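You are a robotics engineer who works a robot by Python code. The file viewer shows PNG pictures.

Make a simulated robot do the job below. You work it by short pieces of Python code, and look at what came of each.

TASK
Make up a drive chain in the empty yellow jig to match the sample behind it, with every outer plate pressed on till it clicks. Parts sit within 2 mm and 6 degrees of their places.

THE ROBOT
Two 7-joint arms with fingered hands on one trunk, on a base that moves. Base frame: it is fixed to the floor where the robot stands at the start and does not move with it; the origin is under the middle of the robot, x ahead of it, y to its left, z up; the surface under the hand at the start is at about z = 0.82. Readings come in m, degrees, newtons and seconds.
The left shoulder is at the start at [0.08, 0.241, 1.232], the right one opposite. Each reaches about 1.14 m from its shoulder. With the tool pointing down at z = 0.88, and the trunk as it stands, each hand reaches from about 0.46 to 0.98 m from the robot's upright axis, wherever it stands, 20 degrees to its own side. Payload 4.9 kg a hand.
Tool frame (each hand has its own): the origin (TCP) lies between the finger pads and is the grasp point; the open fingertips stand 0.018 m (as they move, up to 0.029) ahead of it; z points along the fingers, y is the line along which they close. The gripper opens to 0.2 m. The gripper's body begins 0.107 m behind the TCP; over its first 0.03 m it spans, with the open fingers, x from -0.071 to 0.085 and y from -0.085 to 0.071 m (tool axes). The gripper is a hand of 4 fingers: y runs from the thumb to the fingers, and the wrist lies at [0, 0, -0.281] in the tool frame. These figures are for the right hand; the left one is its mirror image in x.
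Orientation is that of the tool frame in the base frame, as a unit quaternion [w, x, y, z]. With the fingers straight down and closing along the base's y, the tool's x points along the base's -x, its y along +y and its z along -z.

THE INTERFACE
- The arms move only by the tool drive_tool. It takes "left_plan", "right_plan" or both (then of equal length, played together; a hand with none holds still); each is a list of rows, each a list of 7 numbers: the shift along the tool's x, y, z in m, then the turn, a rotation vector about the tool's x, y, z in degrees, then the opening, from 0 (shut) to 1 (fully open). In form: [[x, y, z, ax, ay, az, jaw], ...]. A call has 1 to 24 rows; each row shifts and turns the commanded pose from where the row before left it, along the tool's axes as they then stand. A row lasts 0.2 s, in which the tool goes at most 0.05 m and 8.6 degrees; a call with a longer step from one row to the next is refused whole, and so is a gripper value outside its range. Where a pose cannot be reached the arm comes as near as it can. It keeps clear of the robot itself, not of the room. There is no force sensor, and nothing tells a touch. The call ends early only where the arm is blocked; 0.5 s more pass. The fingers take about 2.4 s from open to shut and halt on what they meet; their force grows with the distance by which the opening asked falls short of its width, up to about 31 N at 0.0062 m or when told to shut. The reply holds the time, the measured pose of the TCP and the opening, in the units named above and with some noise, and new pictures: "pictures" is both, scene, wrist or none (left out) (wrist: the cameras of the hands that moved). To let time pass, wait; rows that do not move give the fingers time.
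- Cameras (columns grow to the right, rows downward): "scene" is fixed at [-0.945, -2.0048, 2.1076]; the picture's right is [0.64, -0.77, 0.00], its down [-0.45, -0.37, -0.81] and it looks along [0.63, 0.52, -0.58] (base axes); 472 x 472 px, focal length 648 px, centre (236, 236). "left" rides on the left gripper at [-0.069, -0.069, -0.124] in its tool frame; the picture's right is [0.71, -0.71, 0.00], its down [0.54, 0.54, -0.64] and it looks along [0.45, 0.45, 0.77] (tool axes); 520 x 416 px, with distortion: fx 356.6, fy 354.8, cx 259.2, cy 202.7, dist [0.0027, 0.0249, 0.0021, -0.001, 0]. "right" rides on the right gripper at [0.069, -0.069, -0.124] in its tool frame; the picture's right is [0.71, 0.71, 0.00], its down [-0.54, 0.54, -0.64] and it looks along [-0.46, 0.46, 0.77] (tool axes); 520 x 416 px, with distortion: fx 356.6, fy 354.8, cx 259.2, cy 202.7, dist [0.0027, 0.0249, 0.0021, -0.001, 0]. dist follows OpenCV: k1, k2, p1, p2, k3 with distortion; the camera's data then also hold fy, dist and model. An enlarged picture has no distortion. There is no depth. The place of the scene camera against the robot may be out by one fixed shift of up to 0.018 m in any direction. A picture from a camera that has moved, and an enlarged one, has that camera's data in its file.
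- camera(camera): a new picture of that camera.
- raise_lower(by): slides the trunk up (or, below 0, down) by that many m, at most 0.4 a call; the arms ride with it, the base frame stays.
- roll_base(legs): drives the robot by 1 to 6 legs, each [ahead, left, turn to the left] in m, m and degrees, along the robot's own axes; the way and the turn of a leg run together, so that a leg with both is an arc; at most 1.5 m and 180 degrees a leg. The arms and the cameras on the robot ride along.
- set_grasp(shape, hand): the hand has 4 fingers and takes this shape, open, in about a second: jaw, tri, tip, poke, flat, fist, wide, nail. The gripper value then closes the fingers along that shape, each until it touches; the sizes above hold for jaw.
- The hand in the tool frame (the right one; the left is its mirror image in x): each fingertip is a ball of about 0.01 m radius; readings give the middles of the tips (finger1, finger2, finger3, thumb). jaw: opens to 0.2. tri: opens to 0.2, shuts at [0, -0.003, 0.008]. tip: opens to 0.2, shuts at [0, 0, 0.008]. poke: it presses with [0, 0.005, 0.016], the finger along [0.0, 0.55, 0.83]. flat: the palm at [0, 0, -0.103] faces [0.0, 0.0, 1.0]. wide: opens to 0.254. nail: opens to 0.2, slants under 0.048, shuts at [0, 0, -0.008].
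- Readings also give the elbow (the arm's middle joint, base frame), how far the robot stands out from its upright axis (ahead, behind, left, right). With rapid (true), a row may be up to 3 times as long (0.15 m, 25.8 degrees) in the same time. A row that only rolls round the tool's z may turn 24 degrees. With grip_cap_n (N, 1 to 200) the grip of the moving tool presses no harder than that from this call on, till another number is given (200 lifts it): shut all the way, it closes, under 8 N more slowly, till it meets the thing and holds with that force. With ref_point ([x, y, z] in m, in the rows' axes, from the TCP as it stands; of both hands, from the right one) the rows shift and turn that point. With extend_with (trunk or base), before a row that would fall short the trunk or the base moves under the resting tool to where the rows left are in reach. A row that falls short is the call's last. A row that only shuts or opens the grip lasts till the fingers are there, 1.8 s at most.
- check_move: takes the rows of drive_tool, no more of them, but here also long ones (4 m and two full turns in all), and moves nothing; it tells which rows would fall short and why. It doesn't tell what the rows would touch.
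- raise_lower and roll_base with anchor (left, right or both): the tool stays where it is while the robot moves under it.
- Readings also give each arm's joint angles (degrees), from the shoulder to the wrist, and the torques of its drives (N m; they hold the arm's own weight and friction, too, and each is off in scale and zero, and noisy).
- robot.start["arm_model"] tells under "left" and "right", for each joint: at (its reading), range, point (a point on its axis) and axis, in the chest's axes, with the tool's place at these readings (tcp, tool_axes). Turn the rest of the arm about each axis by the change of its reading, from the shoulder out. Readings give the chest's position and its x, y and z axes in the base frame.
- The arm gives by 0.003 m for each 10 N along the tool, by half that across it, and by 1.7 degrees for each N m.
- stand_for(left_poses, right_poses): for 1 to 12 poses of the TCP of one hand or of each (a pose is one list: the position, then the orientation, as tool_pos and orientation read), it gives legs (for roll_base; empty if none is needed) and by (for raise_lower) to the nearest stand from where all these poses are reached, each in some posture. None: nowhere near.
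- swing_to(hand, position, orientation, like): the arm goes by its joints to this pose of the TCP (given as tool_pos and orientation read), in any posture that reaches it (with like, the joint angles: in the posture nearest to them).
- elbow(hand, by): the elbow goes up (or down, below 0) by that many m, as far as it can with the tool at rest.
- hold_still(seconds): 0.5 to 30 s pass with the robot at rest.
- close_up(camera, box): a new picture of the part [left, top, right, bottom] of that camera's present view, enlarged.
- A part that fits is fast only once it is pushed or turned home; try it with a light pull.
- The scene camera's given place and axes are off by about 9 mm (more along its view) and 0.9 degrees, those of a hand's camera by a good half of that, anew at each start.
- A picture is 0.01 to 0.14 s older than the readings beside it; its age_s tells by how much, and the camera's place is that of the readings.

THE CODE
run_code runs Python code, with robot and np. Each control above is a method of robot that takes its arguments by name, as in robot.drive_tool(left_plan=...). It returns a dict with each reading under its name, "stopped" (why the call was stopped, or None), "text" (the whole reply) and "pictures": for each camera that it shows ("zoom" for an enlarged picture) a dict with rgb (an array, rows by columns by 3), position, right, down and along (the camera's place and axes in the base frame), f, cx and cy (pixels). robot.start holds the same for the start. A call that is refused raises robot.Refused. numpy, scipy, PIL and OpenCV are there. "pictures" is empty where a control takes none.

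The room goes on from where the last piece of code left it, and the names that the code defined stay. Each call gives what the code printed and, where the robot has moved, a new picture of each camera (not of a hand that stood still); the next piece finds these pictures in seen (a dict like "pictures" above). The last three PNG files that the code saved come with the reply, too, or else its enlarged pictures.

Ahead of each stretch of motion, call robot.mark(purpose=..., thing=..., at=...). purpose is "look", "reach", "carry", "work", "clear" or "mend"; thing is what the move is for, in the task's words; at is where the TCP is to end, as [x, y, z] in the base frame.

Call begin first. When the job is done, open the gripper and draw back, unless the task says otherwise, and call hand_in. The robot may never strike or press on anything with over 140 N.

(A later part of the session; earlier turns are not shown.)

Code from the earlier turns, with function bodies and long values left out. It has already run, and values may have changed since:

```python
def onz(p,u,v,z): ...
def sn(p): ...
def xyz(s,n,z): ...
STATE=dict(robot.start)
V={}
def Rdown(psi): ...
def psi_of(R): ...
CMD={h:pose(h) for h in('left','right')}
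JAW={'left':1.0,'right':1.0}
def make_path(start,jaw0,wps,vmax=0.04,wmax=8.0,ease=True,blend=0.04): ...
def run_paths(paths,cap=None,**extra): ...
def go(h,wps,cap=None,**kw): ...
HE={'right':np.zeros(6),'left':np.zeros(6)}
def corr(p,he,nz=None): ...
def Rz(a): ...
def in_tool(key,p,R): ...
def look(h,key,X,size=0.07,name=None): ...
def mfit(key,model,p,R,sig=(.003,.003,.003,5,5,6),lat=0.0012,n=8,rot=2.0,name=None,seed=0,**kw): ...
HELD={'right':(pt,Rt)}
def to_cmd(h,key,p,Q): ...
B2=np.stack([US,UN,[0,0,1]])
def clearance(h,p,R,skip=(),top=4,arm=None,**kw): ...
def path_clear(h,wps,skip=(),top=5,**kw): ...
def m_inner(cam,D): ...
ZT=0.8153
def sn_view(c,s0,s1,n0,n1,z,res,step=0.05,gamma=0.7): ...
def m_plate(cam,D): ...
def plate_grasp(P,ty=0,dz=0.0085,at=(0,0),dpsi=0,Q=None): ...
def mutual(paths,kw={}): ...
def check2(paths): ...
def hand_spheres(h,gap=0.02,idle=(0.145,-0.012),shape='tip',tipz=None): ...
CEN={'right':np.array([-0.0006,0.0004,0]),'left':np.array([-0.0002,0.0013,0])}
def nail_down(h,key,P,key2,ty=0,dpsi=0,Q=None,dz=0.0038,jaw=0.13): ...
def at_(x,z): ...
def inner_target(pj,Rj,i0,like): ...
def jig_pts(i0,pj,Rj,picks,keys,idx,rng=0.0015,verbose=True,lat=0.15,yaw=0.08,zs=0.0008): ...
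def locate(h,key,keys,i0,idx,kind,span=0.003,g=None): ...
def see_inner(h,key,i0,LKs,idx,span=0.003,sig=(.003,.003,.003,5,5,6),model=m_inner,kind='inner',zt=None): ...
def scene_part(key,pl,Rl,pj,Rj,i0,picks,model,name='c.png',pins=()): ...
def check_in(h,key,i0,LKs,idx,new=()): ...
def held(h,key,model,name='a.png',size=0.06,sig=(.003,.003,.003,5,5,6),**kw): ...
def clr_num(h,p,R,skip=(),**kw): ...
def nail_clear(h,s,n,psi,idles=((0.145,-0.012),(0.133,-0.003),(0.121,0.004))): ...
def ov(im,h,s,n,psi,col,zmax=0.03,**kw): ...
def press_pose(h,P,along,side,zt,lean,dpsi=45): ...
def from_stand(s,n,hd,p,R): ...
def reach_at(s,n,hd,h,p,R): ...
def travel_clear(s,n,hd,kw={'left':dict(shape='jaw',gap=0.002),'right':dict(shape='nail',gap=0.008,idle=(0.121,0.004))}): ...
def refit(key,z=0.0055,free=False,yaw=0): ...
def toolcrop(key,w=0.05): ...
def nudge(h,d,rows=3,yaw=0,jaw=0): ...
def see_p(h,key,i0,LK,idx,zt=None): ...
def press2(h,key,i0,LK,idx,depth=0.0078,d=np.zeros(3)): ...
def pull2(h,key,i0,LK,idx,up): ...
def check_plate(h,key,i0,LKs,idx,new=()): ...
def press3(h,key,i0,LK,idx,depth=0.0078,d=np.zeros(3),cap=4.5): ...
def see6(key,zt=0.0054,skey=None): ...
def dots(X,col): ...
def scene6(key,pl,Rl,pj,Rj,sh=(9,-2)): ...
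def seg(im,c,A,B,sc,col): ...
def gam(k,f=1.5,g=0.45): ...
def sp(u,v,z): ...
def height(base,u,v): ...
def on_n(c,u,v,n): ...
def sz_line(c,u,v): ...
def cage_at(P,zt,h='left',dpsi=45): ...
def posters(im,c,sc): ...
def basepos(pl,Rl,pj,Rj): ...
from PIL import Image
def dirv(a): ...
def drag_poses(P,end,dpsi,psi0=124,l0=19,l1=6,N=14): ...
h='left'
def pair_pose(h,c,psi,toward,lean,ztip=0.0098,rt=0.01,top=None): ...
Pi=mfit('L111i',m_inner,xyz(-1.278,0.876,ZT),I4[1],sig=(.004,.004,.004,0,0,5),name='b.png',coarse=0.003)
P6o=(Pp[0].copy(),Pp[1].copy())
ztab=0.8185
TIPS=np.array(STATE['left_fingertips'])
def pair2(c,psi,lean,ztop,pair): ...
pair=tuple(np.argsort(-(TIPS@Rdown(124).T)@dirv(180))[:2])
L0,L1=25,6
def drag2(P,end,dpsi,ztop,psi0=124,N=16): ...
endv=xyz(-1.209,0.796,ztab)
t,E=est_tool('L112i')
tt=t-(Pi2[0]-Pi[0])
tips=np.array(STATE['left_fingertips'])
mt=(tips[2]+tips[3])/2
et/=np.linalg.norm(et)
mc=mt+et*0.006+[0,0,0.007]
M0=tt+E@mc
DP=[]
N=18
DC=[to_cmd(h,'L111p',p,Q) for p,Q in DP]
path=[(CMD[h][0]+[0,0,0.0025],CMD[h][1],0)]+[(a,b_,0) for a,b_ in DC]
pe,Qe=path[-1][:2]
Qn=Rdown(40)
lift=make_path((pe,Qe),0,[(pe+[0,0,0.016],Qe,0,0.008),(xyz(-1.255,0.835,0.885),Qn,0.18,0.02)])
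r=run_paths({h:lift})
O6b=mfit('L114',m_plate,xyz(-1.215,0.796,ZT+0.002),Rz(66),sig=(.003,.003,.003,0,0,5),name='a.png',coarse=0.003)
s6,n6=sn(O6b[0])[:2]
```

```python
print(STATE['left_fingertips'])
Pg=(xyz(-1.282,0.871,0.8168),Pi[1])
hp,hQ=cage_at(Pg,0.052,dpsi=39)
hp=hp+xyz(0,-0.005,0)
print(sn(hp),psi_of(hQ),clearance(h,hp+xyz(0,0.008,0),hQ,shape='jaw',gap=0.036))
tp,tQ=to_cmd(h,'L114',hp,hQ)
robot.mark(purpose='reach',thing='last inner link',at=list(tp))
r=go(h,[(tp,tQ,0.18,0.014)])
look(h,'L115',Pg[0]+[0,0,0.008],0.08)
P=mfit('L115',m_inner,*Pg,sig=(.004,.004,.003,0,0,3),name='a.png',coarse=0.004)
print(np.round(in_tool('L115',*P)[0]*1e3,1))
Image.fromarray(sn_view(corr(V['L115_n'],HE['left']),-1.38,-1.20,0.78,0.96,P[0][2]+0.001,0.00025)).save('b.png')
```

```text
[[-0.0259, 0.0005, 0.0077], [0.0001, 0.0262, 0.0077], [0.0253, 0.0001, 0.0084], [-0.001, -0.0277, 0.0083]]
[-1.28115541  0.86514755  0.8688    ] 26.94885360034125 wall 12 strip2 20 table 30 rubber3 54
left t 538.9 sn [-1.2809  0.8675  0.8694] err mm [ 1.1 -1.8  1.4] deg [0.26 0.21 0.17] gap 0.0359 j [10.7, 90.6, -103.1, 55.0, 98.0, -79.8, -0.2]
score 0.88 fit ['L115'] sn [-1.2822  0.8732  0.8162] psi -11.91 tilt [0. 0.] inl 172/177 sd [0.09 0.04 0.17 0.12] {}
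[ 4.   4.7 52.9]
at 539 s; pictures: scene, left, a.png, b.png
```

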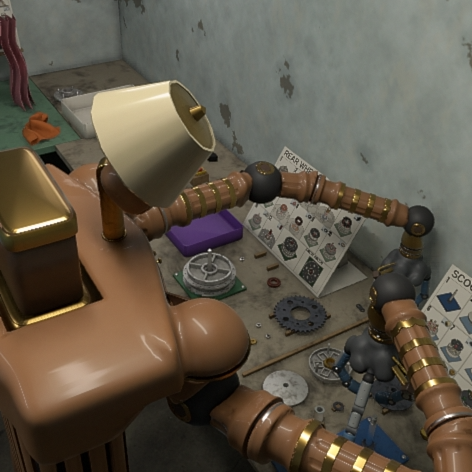

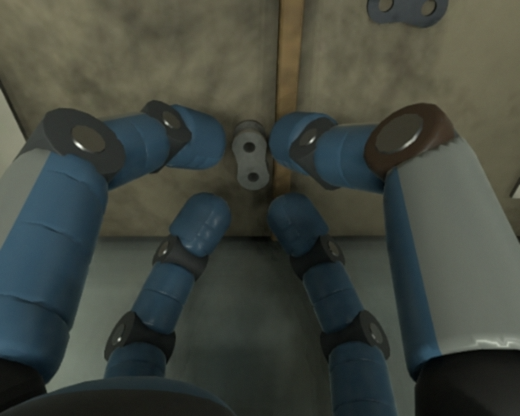

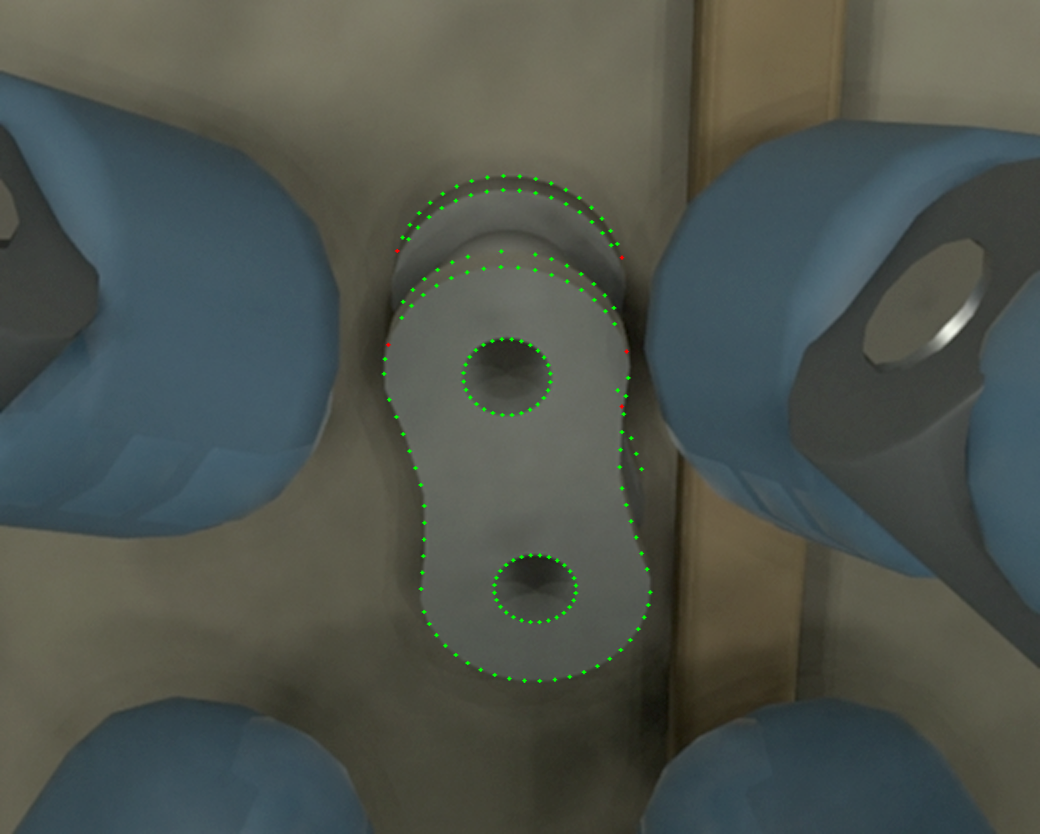

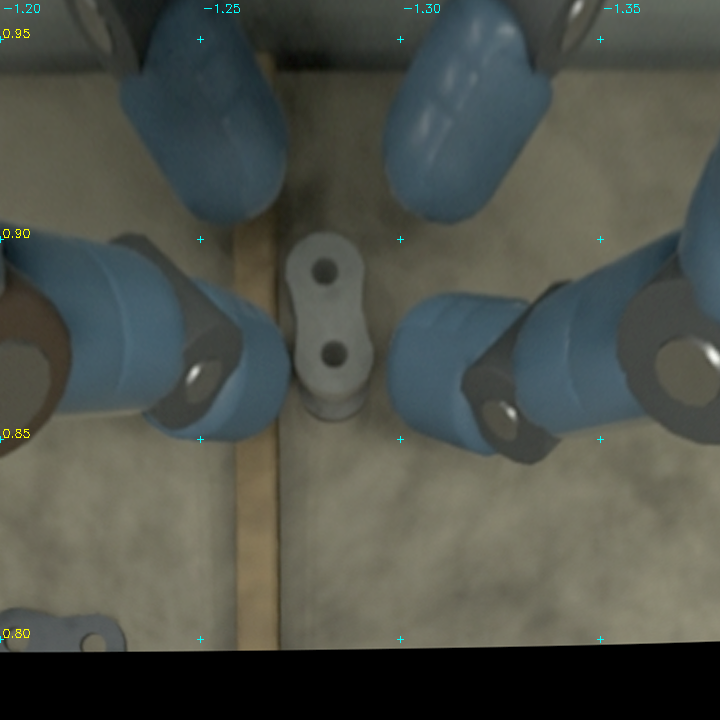

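```python
cp,cQ=cage_at(P,0.0336,dpsi=41)
cp=cp+xyz(0,-0.002,0)
print(clearance(h,cp+xyz(0,0.0055,0),cQ,shape='jaw',gap=0.034))
tp,tQ=to_cmd(h,'L115',cp,cQ)
p0,R0=CMD[h]
path=make_path(CMD[h],0.18,[(np.r_[tp[:2],tp[2]+0.008],tQ,0.18,0.008),(tp,tQ,0.18,0.004)])
r=run_paths({h:path})
look(h,'L116',P[0]+[0,0,0.008],0.08)
P=mfit('L116',m_inner,*P,sig=(.003,.003,.003,0,0,3),name='a.png',coarse=0.003)
print(np.round(in_tool('L116',*P)[0]*1e3,1),r['left_fingertips'])
```

```text
strip2 1 wall 8 table 11 rubber3 46
left t 540.4 sn [-1.2794  0.8686  0.8503] err mm [-0.4 -0.3  1.6] deg [ 0.26 -0.06 -0.  ] gap 0.0362 j [10.2, 89.7, -104.5, 54.1, 98.0, -77.9, 1.2]
score 0.90 fit ['L116'] sn [-1.2811  0.8722  0.8152] psi -12.00 tilt [0. 0.] inl 178/178 sd [0.09 0.03 0.14 0.12] {}
[ 1.2  3.5 35.5] [[-0.027, -0.0001, 0.0077], [0.0003, 0.0274, 0.0073], [0.0265, -0.0009, 0.0086], [0.0004, -0.0269, 0.0078]]
at 540 s; pictures: scene, left, a.png
```

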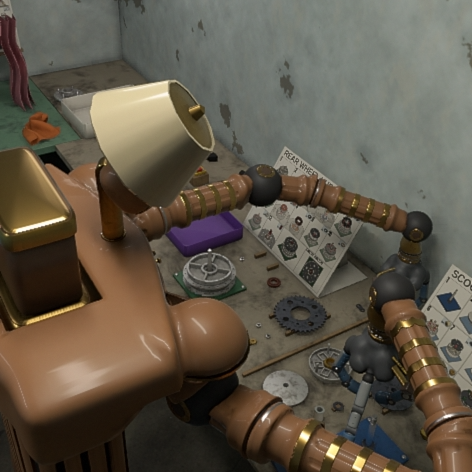

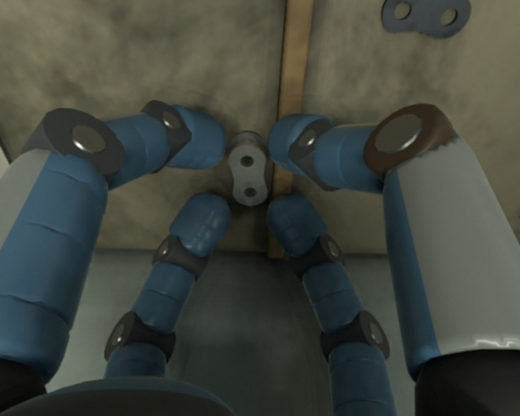

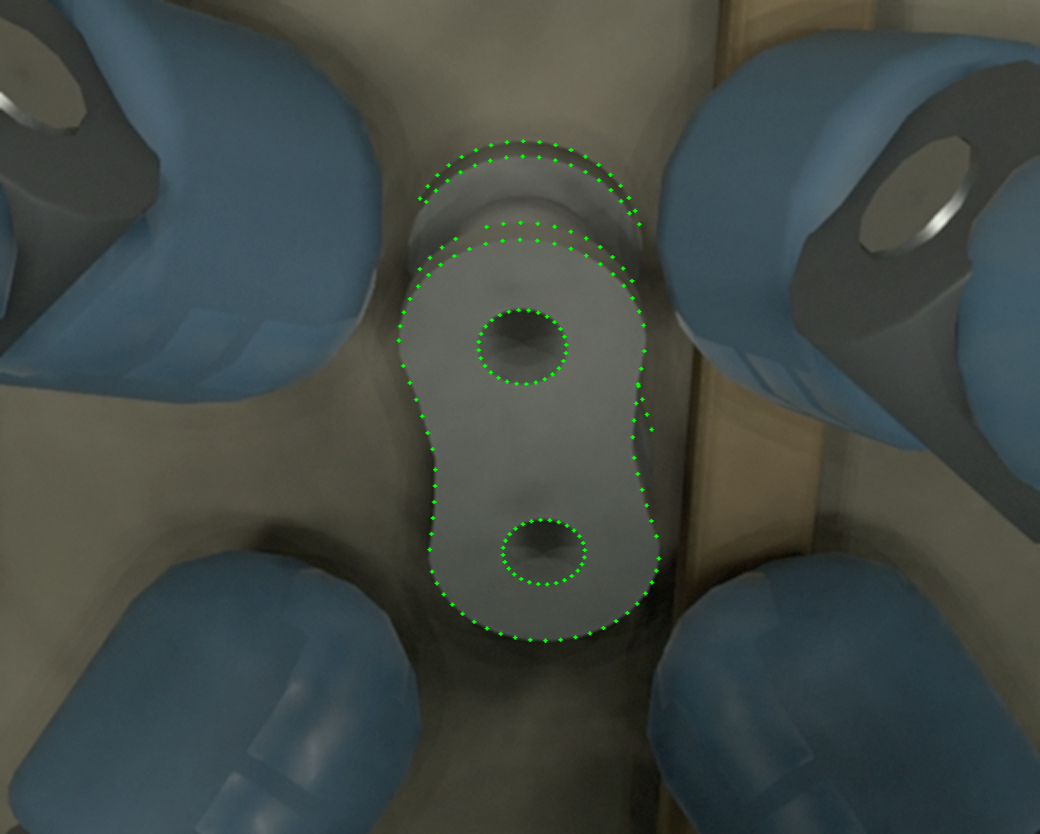

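```python
p0,R0=CMD[h]
wl=[(p0+xyz(-0.003,0.0,-0.0016),R0,0.18,0.003),(p0+xyz(-0.027,-0.006,-0.0016),R0,0.18,0.005),(p0+xyz(-0.036,-0.009,-0.004),R0,0.18,0.005)]
print(path_clear(h,wl,shape='jaw'))
robot.mark(purpose='work',thing='slide the last inner link clear of the strip',at=list(wl[-1][0]))
r=go(h,wl)
Pg=(P[0]+xyz(-0.027,-0.012,0),P[1])
look(h,'L117',Pg[0]+[0,0,0.008],0.08)
P=mfit('L117',m_inner,*Pg,sig=(.004,.004,.003,0,0,6),name='a.png',coarse=0.004)
print(np.round(in_tool('L117',*P)[0]*1e3,1),r['left_fingertips'])
```

```text
10 rows; strip2 -2 wall 15 rubber3 30 poster2 31 poster 101
left t 543.6 sn [-1.3161  0.8598  0.8451] err mm [-0.4 -0.9  0.4] deg [ 0.06 -0.23  0.14] gap 0.0362 j [7.7, 88.9, -103.5, 53.9, 96.8, -78.0, 3.9]
score 0.60 fit ['L117'] sn [-1.3105  0.8627  0.8154] psi -4.03 tilt [0. 0.] inl 110/127 sd [0.2  0.07 0.33 0.25] {}
[ 6.5 -0.7 30.1] [[-0.027, -0.0001, 0.0077], [0.0003, 0.0274, 0.0073], [0.0288, 0.0009, 0.0094], [0.0005, -0.0271, 0.0075]]
at 544 s; pictures: scene, left, a.png
```

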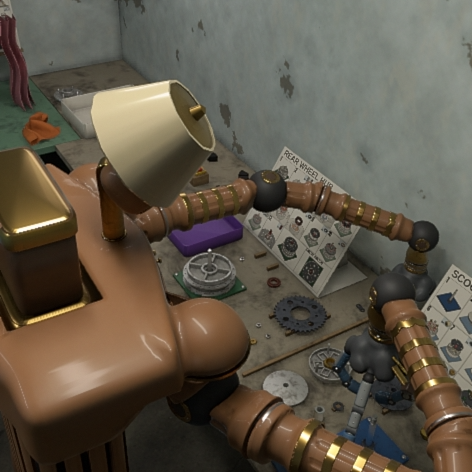

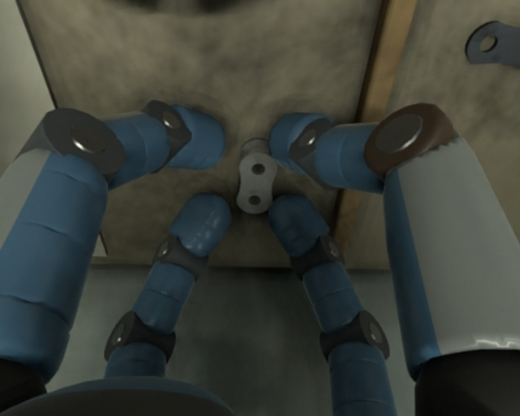

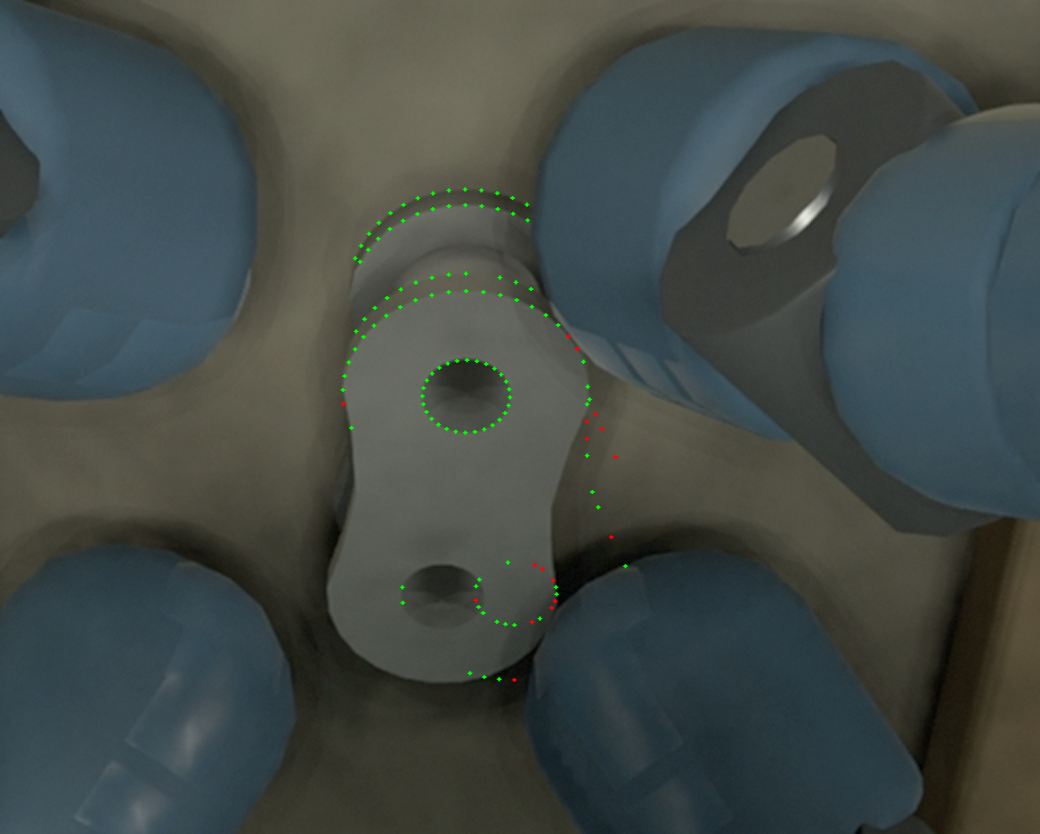

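```python
P=mfit('L117',m_inner,P[0]+xyz(-0.0028,0,0),Rz(-21),sig=(.003,.003,.003,0,0,4),name='a.png',coarse=0.002)
print(np.round(in_tool('L117',*P)[0]*1e3,1))
cp,cQ=cage_at(P,0.0228,dpsi=45)
print(psi_of(cQ),clearance(h,cp+xyz(0,0.0055,0),cQ,shape='jaw',gap=0.036))
```

```text
score 0.86 fit ['L117'] sn [-1.3134  0.8631  0.8153] psi -21.41 tilt [0. 0.] inl 157/163 sd [0.1  0.04 0.15 0.14] {}
[ 4.6  1.5 30.3]
23.58722813836673 table -1 strip2 6 wall 15 rubber3 31
at 544 s; pictures: a.png
```

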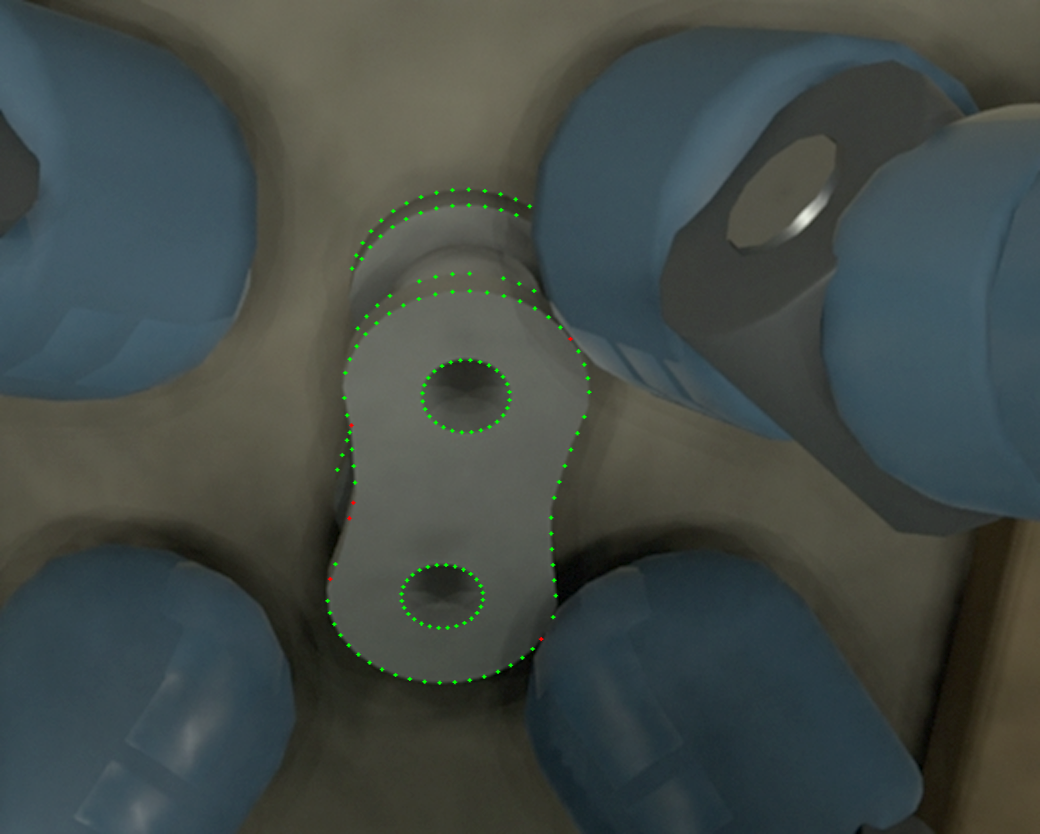

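```python
tp,tQ=to_cmd(h,'L117',cp,cQ)
p0,R0=CMD[h]
robot.mark(purpose='reach',thing='last inner link',at=list(tp))
r=run_paths({h:[(np.r_[p0[:2]+(tp[:2]-p0[:2])*0.6,p0[2]-0.0005],tQ,0.18),(np.r_[tp[:2],p0[2]-0.002],tQ,0.18),(np.r_[tp[:2],tp[2]+0.002],tQ,0.18),(tp,tQ,0.18)]})
look(h,'L118',P[0]+[0,0,0.008],0.07)
P=mfit('L118',m_inner,*P,sig=(.003,.003,.003,0,0,4),name='a.png',coarse=0.002)
pt_,Rt_=in_tool('L118',*P);print(np.round(pt_*1e3,1),psi_of(Rt_),r['left_fingertips'])
```

```text
left t 544.9 sn [-1.3128  0.8645  0.8398] err mm [ 0.7 -1.3  2.6] deg [ 0.12 -0.3   0.14] gap 0.0363 j [7.1, 88.1, -103.9, 52.0, 96.8, -77.7, -2.7]
score 0.84 fit ['L118'] sn [-1.3131  0.8624  0.816 ] psi -21.41 tilt [0. 0.] inl 169/173 sd [0.08 0.04 0.13 0.13] {}
[-0.3  0.6 24.1] 45.014723840079355 [[-0.027, -0.0001, 0.0077], [0.0003, 0.0274, 0.0073], [0.0277, -0.0005, 0.0079], [0.0005, -0.0271, 0.0075]]
at 545 s; pictures: scene, left, a.png
```

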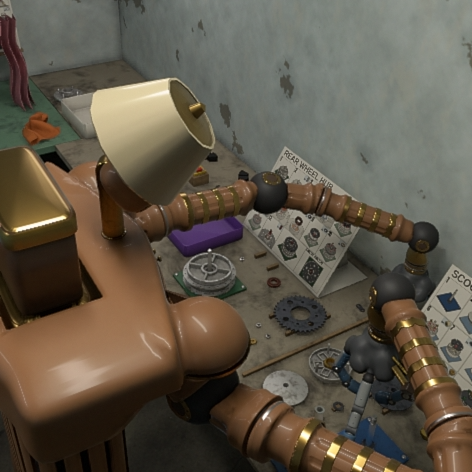

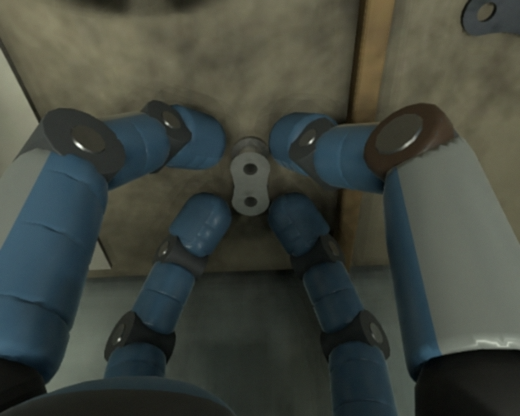

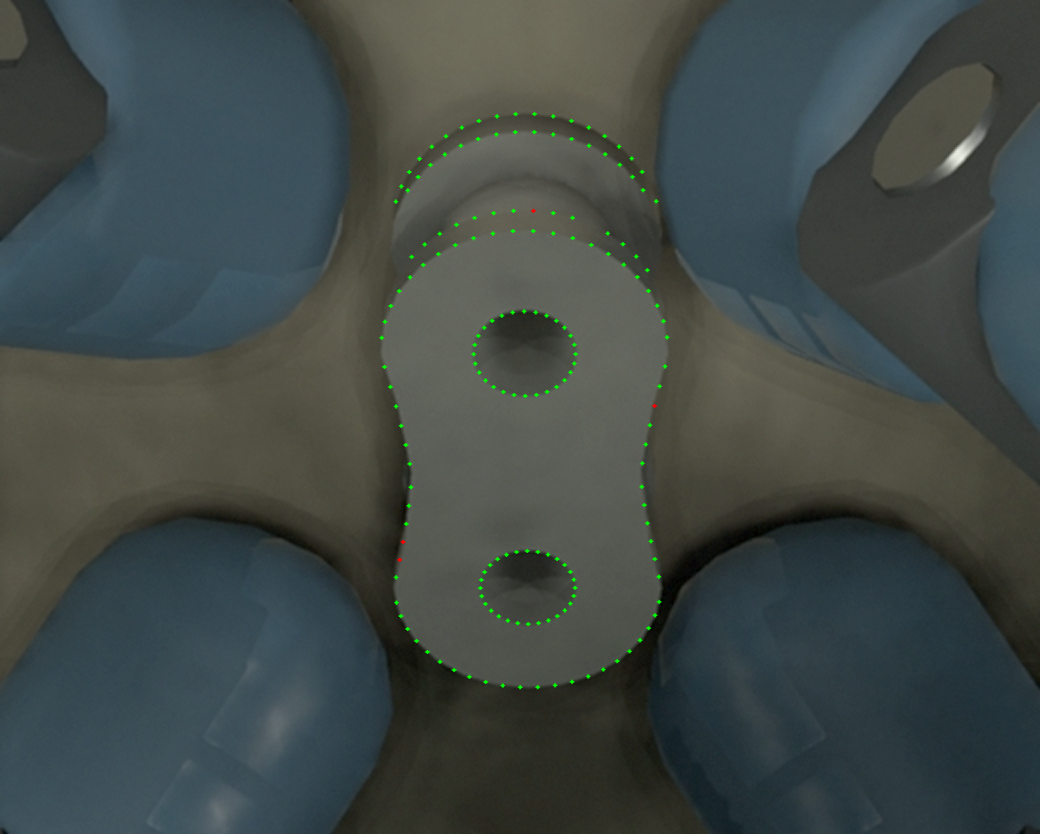

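```python
p,R=CMD[h]
r=run_paths({h:[(p,R,0)]*3},cap=5);print(r['left_fingertips'])
robot.mark(purpose='carry',thing='last inner link',at=list(p+[0,0,0.03]))
r=run_paths({h:[(p+xyz(0,-0.2*z,z),R,0) for z in (0.004,0.011,0.02,0.03)]});print(r['left_fingertips'])
HELD[h]=(np.array([-0.0008,0.0006,0.021]),Rt_)
pl,Rl=held(h,'L119',m_inner,size=0.07)
```

```text
left t 546.3 sn [-1.3126  0.8635  0.8392] err mm [-0.2 -0.8  2. ] deg [ 0.21 -0.16  0.14] gap 0.0252 j [7.1, 88.0, -103.9, 52.0, 96.8, -77.7, -2.7]
[[-0.021, 0.0003, 0.0073], [0.0, 0.0201, 0.0068], [0.0194, -0.0012, 0.0079], [0.0001, -0.021, 0.0068]]
left t 548.1 sn [-1.3143  0.8581  0.8678] err mm [-0.1 -2.6  0.6] deg [ 0.21 -0.16  0.14] gap 0.0251 j [8.4, 89.9, -102.4, 55.0, 96.8, -79.6, -1.1]
[[-0.021, 0.0001, 0.007], [0.0, 0.0201, 0.0068], [0.0205, -0.0004, 0.0082], [-0.0001, -0.0215, 0.0082]]
score 0.83 fit ['L119'] sn [-1.3149  0.86    0.8464] psi -21.49 tilt [ 7.5 -0.6] inl 109/111 sd [0.16 0.14 0.19 0.55 0.29 0.29] {}
in tool mm [ 0.52  2.8  21.26] yaw 45.1 up [-0.082 -0.101 -0.992] pin a top [-7.89 -6.05  1.36]
at 548 s; pictures: scene, left, a.png
```

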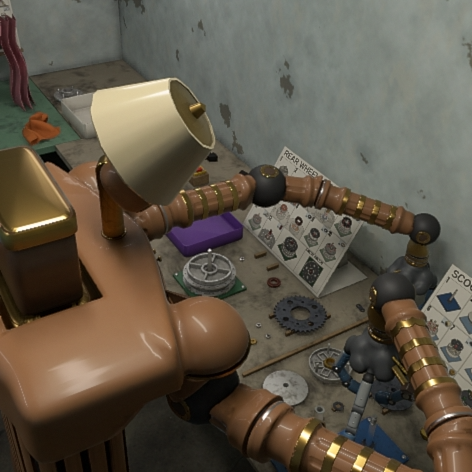

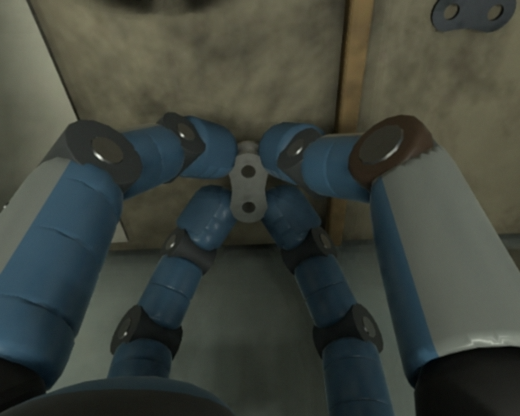

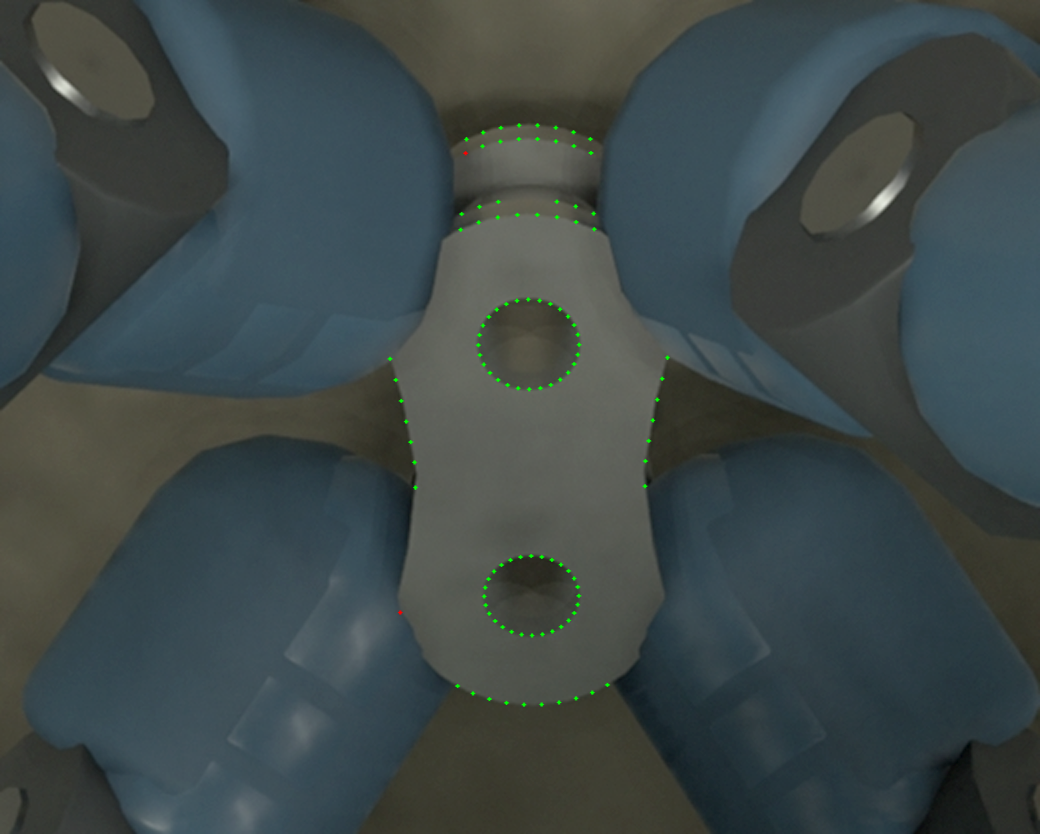

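```python
pl0,Rl0=CMD['left'];pr0,Rr0=CMD['right']
wl=[(xyz(-1.29,0.80,0.93),Rdown(22),0,0.025),(xyz(-1.23,0.66,1.01),Rdown(0),0,0.035),(xyz(-1.01,0.53,1.03),Rdown(-63),0,0.035)]
hvz=ZT+0.0215
wr=[(xyz(-1.45,0.52,1.03),Rdown(195),0.15,0.022),(xyz(-1.275,0.66,0.94),Rdown(200),0.15,0.035),(xyz(-1.262,0.775,0.885),Rdown(202),0.15,0.025),(xyz(-1.235,0.791,0.874),Rdown(212),0.15,0.015)]
PL=make_path(CMD['left'],0,wl);PR=make_path(CMD['right'],JAW['right'],wr)
lag=5
paths={'left':PL,'right':[(pr0,Rr0,JAW['right'])]*lag+PR}
print(len(PL),len(PR),mutual(paths,{'left':dict(shape='jaw'),'right':dict(shape='nail')}))
print(check2(paths));print(path_clear('left',wl,shape='jaw'));print(path_clear('right',wr,shape='nail'))
for psi in (216,218,219,220):
    print(psi,clearance('right',xyz(s6,n6,ZT+0.0052),Rdown(psi),gap=0.028,shape='nail',idle=(0.145,-0.012),top=5),'|',clearance('right',xyz(s6,n6,ZT+0.0052),Rdown(psi),gap=0.01,shape='nail',idle=(0.121,0.004),top=5))
```

```text
18 23 0.14084888126340217
every row is in reach
left fingertips at the last pose, as now bent (base frame): [[0.176, -1.109, 1.023], [0.167, -1.136, 1.023], [0.195, -1.146, 1.022], [0.204, -1.118, 1.022]]
right fingertips at the last pose, as now bent (base frame): [[0.239, -1.498, 0.887], [0.35, -1.402, 0.882], [0.486, -1.344, 0.887], [0.374, -1.441, 0.882]]
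18 rows; strip2 35 wall 36 poster2 41 rubber3 43 poster 107
23 rows; strip2 44 wheel 46 rubber3 49 poster 49 wall 51
216 foot -1 table 0 strip2 5 rubber3 14 sprocket 28 | foot -17 table -14 rubber3 7 strip2 10 poster 33
218 foot -1 table 0 strip2 6 rubber3 10 sprocket 28 | foot -17 table -14 rubber3 3 strip2 11 poster 32
219 foot -1 table 0 strip2 7 rubber3 8 sprocket 27 | foot -17 table -14 rubber3 1 strip2 11 poster 31
220 foot -1 table 0 rubber3 6 strip2 7 sprocket 27 | foot -17 table -14 rubber3 -1 strip2 12 poster 31
at 548 s; pictures: scene
```

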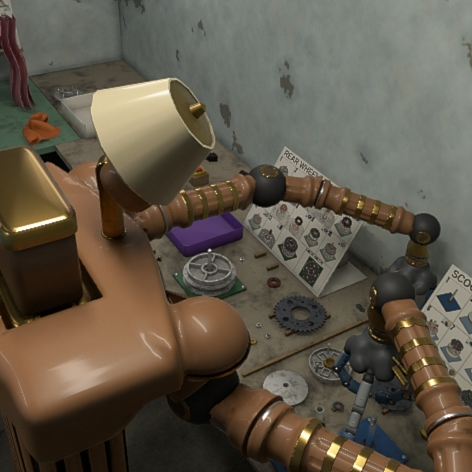

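```python
robot.mark(purpose='reach',thing='last outer plate',at=list(wr[-1][0]))
r=run_paths(paths)
h='right'
print(r['left_fingertips'],r['right_fingertips'])
look(h,'R122',O6b[0],0.08)
P=mfit('R122',m_plate,O6b[0],O6b[1],sig=(.004,.004,.003,0,0,3),name='a.png',coarse=0.005)
im=gam('R122_n',2,0.6);posters(im,corr(V['R122_n'],HE[h]),2);Image.fromarray(im).save('b.png')
```

```text
left t 552.1 sn [-1.0996  0.5829  1.0218] err mm [-0.  -0.  -0.1] deg [0.04 0.11 0.15] gap 0.0252 j [54.7, 103.4, -88.0, 122.1, 102.2, -84.6, -40.8]
right t 552.1 sn [-1.4124  0.5472  1.0115] err mm [-0.3  2.5 -0.3] deg [-0.1  -0.13  0.09] gap 0.0295 j [42.0, 94.0, -83.3, 124.4, 96.6, -93.2, -42.5]
left t 556.0 sn [-1.0116  0.529   1.029 ] err mm [-1.4 -1.2 -1. ] deg [-0.1   0.06  0.33] gap 0.0247 j [69.5, 101.0, -83.4, 130.2, 102.4, -87.7, -72.4]
right t 556.0 sn [-1.236   0.7917  0.8732] err mm [ 0.3 -1.2 -0.8] deg [ 0.   0.  -0.2] gap 0.0295 j [7.5, 85.3, -92.5, 66.6, 86.4, -85.6, -81.8]
[[-0.0197, 0.0002, 0.0074], [0.0, 0.0201, 0.0068], [0.0195, 0.0003, 0.008], [0.0002, -0.02, 0.007]] [[0.1446, -0.0002, -0.013], [-0.0002, 0.0248, -0.0078], [-0.1457, -0.0005, -0.0133], [-0.0003, -0.0249, -0.0082]]
score 0.91 fit ['R122'] sn [-1.2135  0.7997  0.8162] psi 66.76 tilt [0. 0.] inl 101/104 sd [0.06 0.19 0.28 0.17] {}
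at 556 s; pictures: scene, right, left, a.png, b.png
```

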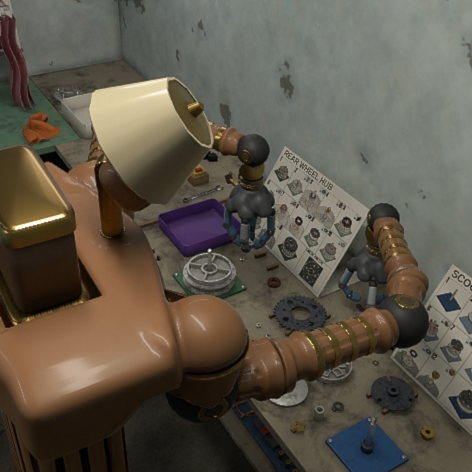

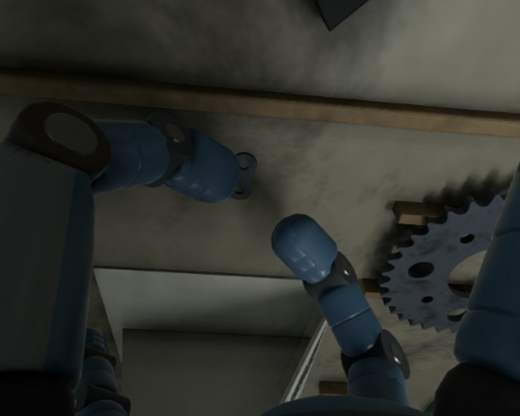

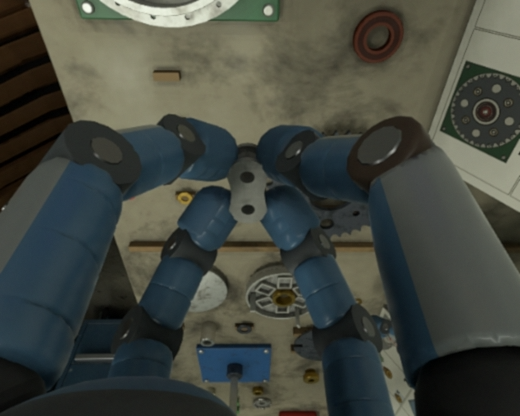

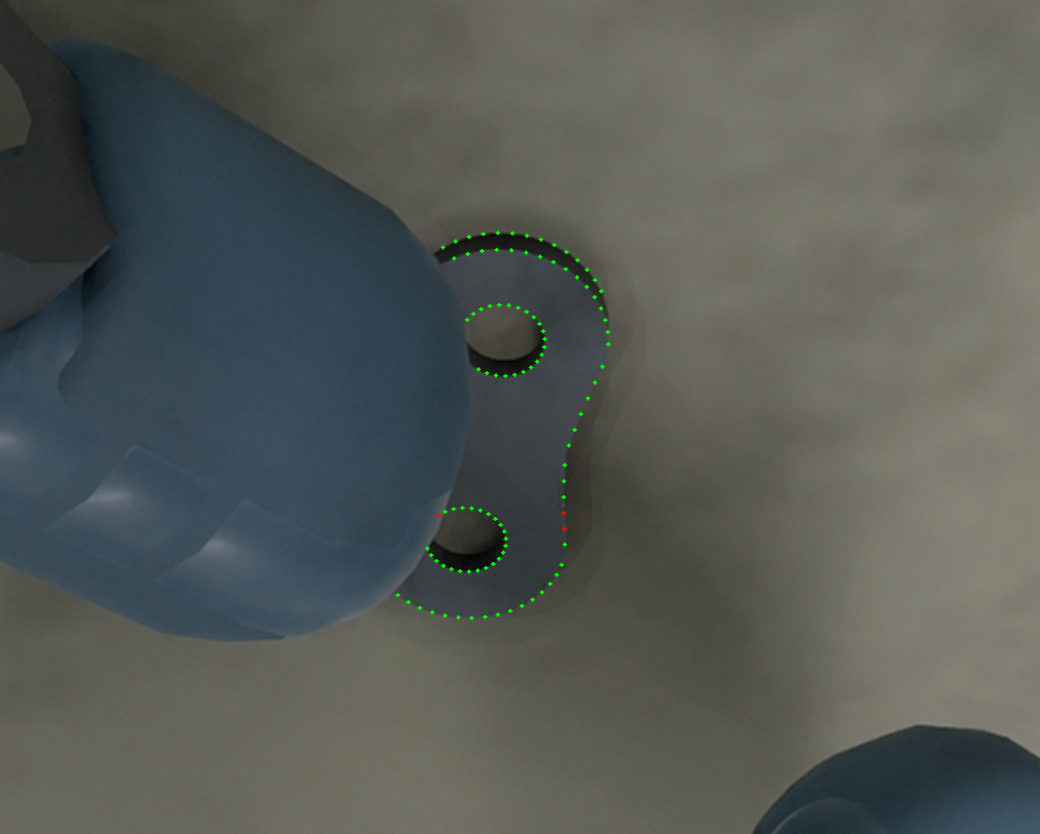

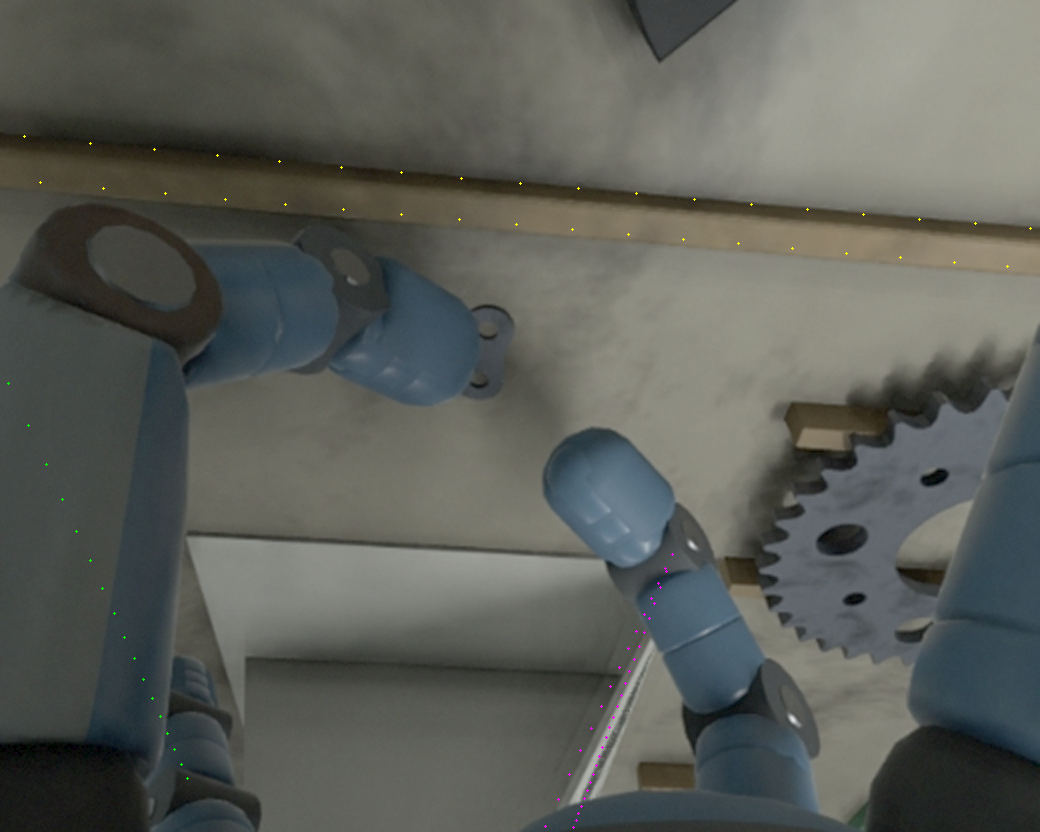

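```python
c=corr(V['R122_n'],HE[h])
for z in (0,0.012,0.024,0.035): print(z,np.round(sn(onz(c,330,30,ZT+z)),4))
ims=[]
for k,hh in (('R122_n','right'),('R102_n','right'),('L96_n','left'),('R101_n','right')):
    ims.append(sn_view(corr(V[k],HE[hh]),-1.42,-1.24,0.68,0.84,ZT+0.02,0.0004,step=0.02))
Image.fromarray(np.hstack(ims)).save('a.png')
look(h,'R122r',xyz(-1.31,0.765,ZT+0.02),0.08)
Image.fromarray(gam('R122r',2,0.5)).save('b.png')
```

```text
0 [-1.3009  0.7636  0.8153]
0.012 [-1.3036  0.7661  0.8273]
0.024 [-1.3062  0.7685  0.8393]
0.035 [-1.3087  0.7708  0.8503]
at 556 s; pictures: a.png, b.png
```

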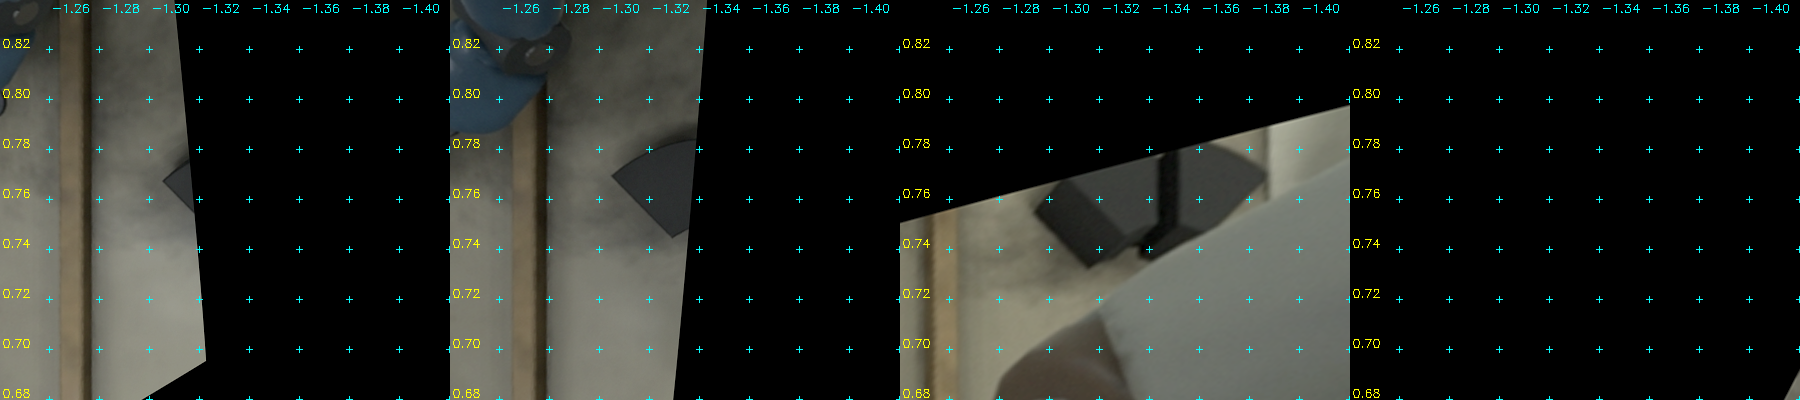

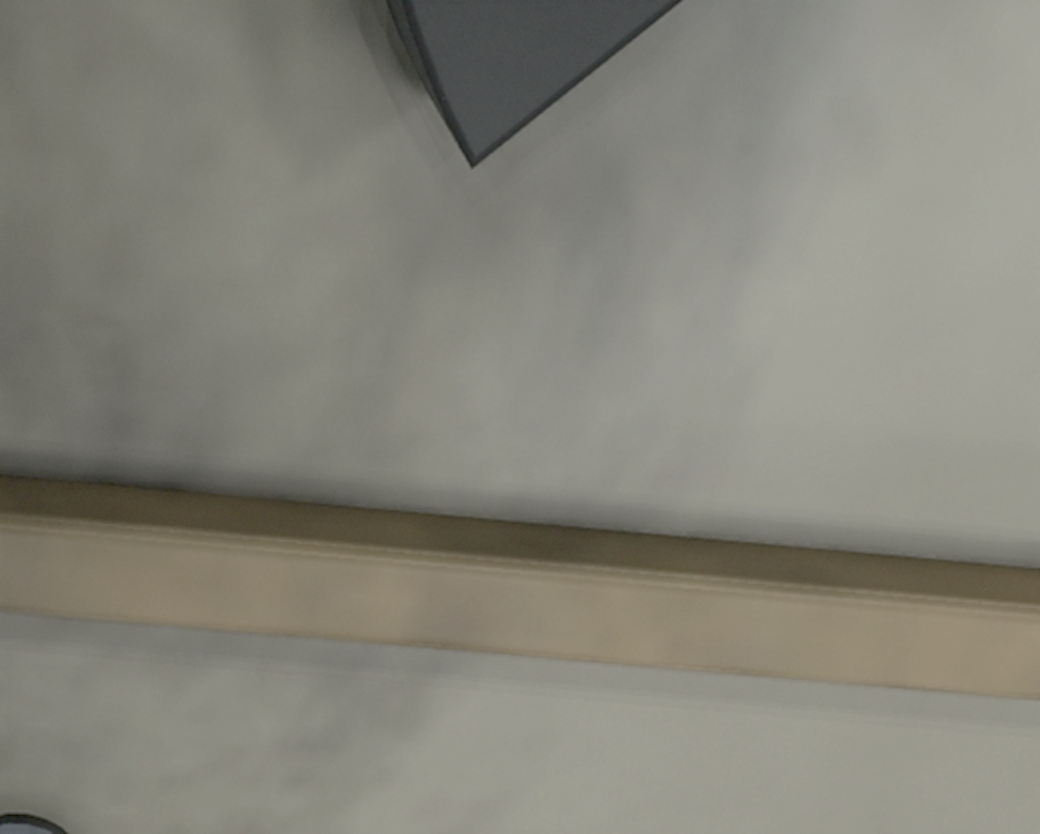

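```python
dps=218.3-psi_of(P[1])
gp,gQ=plate_grasp(P,dz=0.019,at=CEN[h][:2],dpsi=dps)
tp,tQ=to_cmd(h,'R122',gp,gQ)
wr=[(np.r_[tp[:2],tp[2]+0.022]+xyz(-0.002,-0.002,0),tQ,0.145,0.014),(tp,tQ,0.145,0.008)]
print(path_clear(h,wr,shape='nail'))
robot.mark(purpose='reach',thing='last outer plate',at=list(tp))
r=go(h,wr)
look(h,'R123',P[0],0.07)
P=mfit('R123',m_plate,*P,sig=(.003,.003,.003,0,0,3),name='a.png',coarse=0.003);print(np.round(in_tool('R123',*P)[0]*1e3,2),r['right_fingertips'])
```

```text
7 rows; rubber3 14 foot 14 strip2 17 poster 26 sprocket 37
right t 557.7 sn [-1.2123  0.7991  0.8371] err mm [-0.1 -1.4  1.4] deg [-0.37 -0.04 -0.05] gap 0.0295 j [3.1, 83.5, -94.2, 60.3, 86.0, -83.2, -89.7]
score 0.88 fit ['R123'] sn [-1.2124  0.8006  0.8176] psi 66.72 tilt [0. 0.] inl 142/143 sd [0.02 0.12 0.17 0.11] {}
[-0.87 -0.43 19.7 ] [[0.1446, -0.0002, -0.013], [-0.0002, 0.0248, -0.0078], [-0.1457, -0.0005, -0.0133], [-0.0003, -0.0249, -0.0082]]
at 558 s; pictures: scene, right, a.png
```

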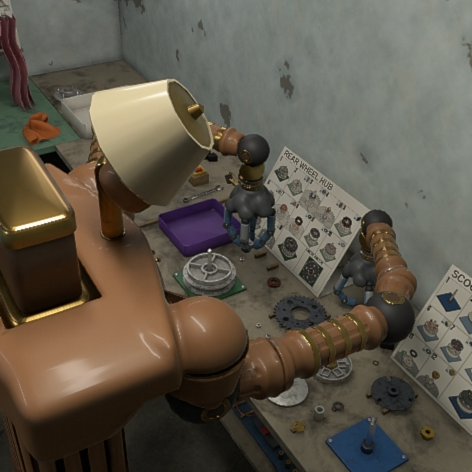

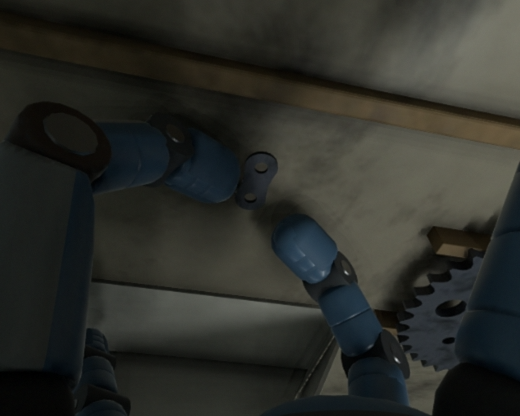

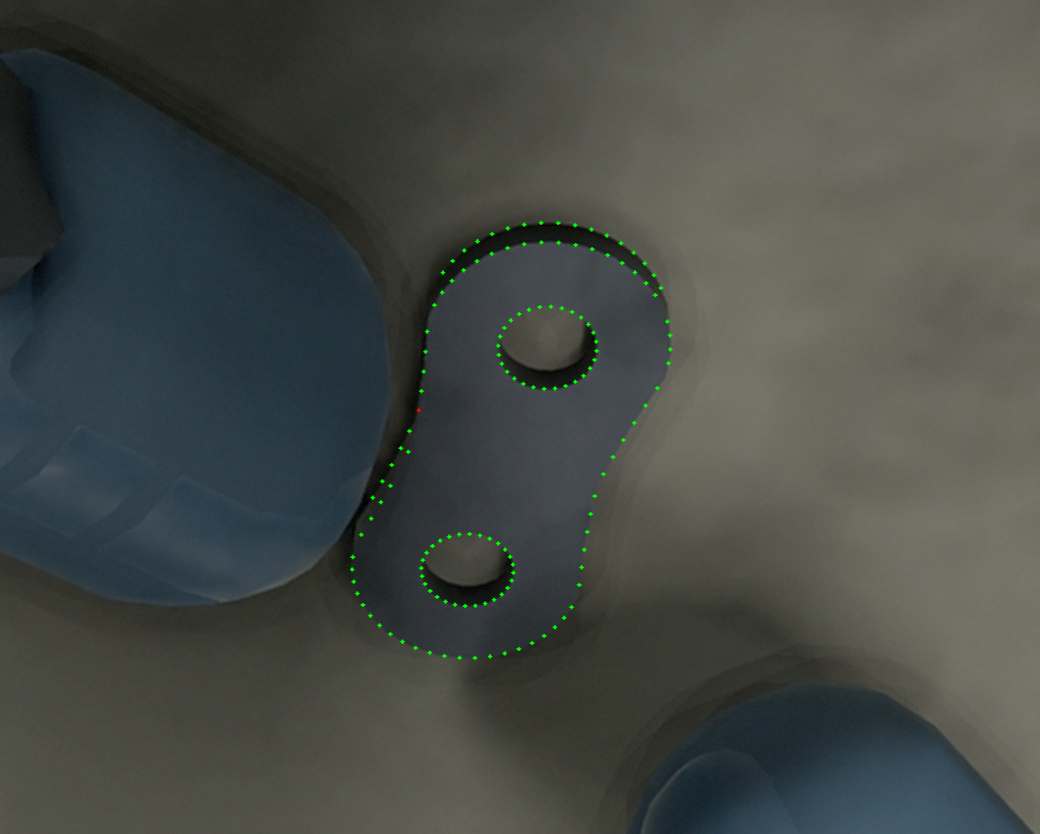

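```python
P=nail_down(h,'R123',P,'R124',dpsi=dps,dz=0.005,jaw=0.145)
```

```text
right t 558.8 sn [-1.2108  0.8002  0.8222] err mm [0.7 0.3 1.2] deg [-0.2   0.01 -0.2 ] gap 0.0296 j [3.1, 82.4, -94.3, 59.9, 85.2, -82.1, -90.0]
[[0.1446, -0.0002, -0.013], [-0.0002, 0.0248, -0.0078], [-0.1457, -0.0005, -0.0133], [-0.0003, -0.0249, -0.0082]]
score 0.86 fit ['R124'] sn [-1.2127  0.7989  0.8161] psi 66.71 tilt [0. 0.] inl 143/146 sd [0.02 0.12 0.16 0.12] {}
in tool [-0.58  0.21  5.58]
at 559 s; pictures: scene, right, a.png
```

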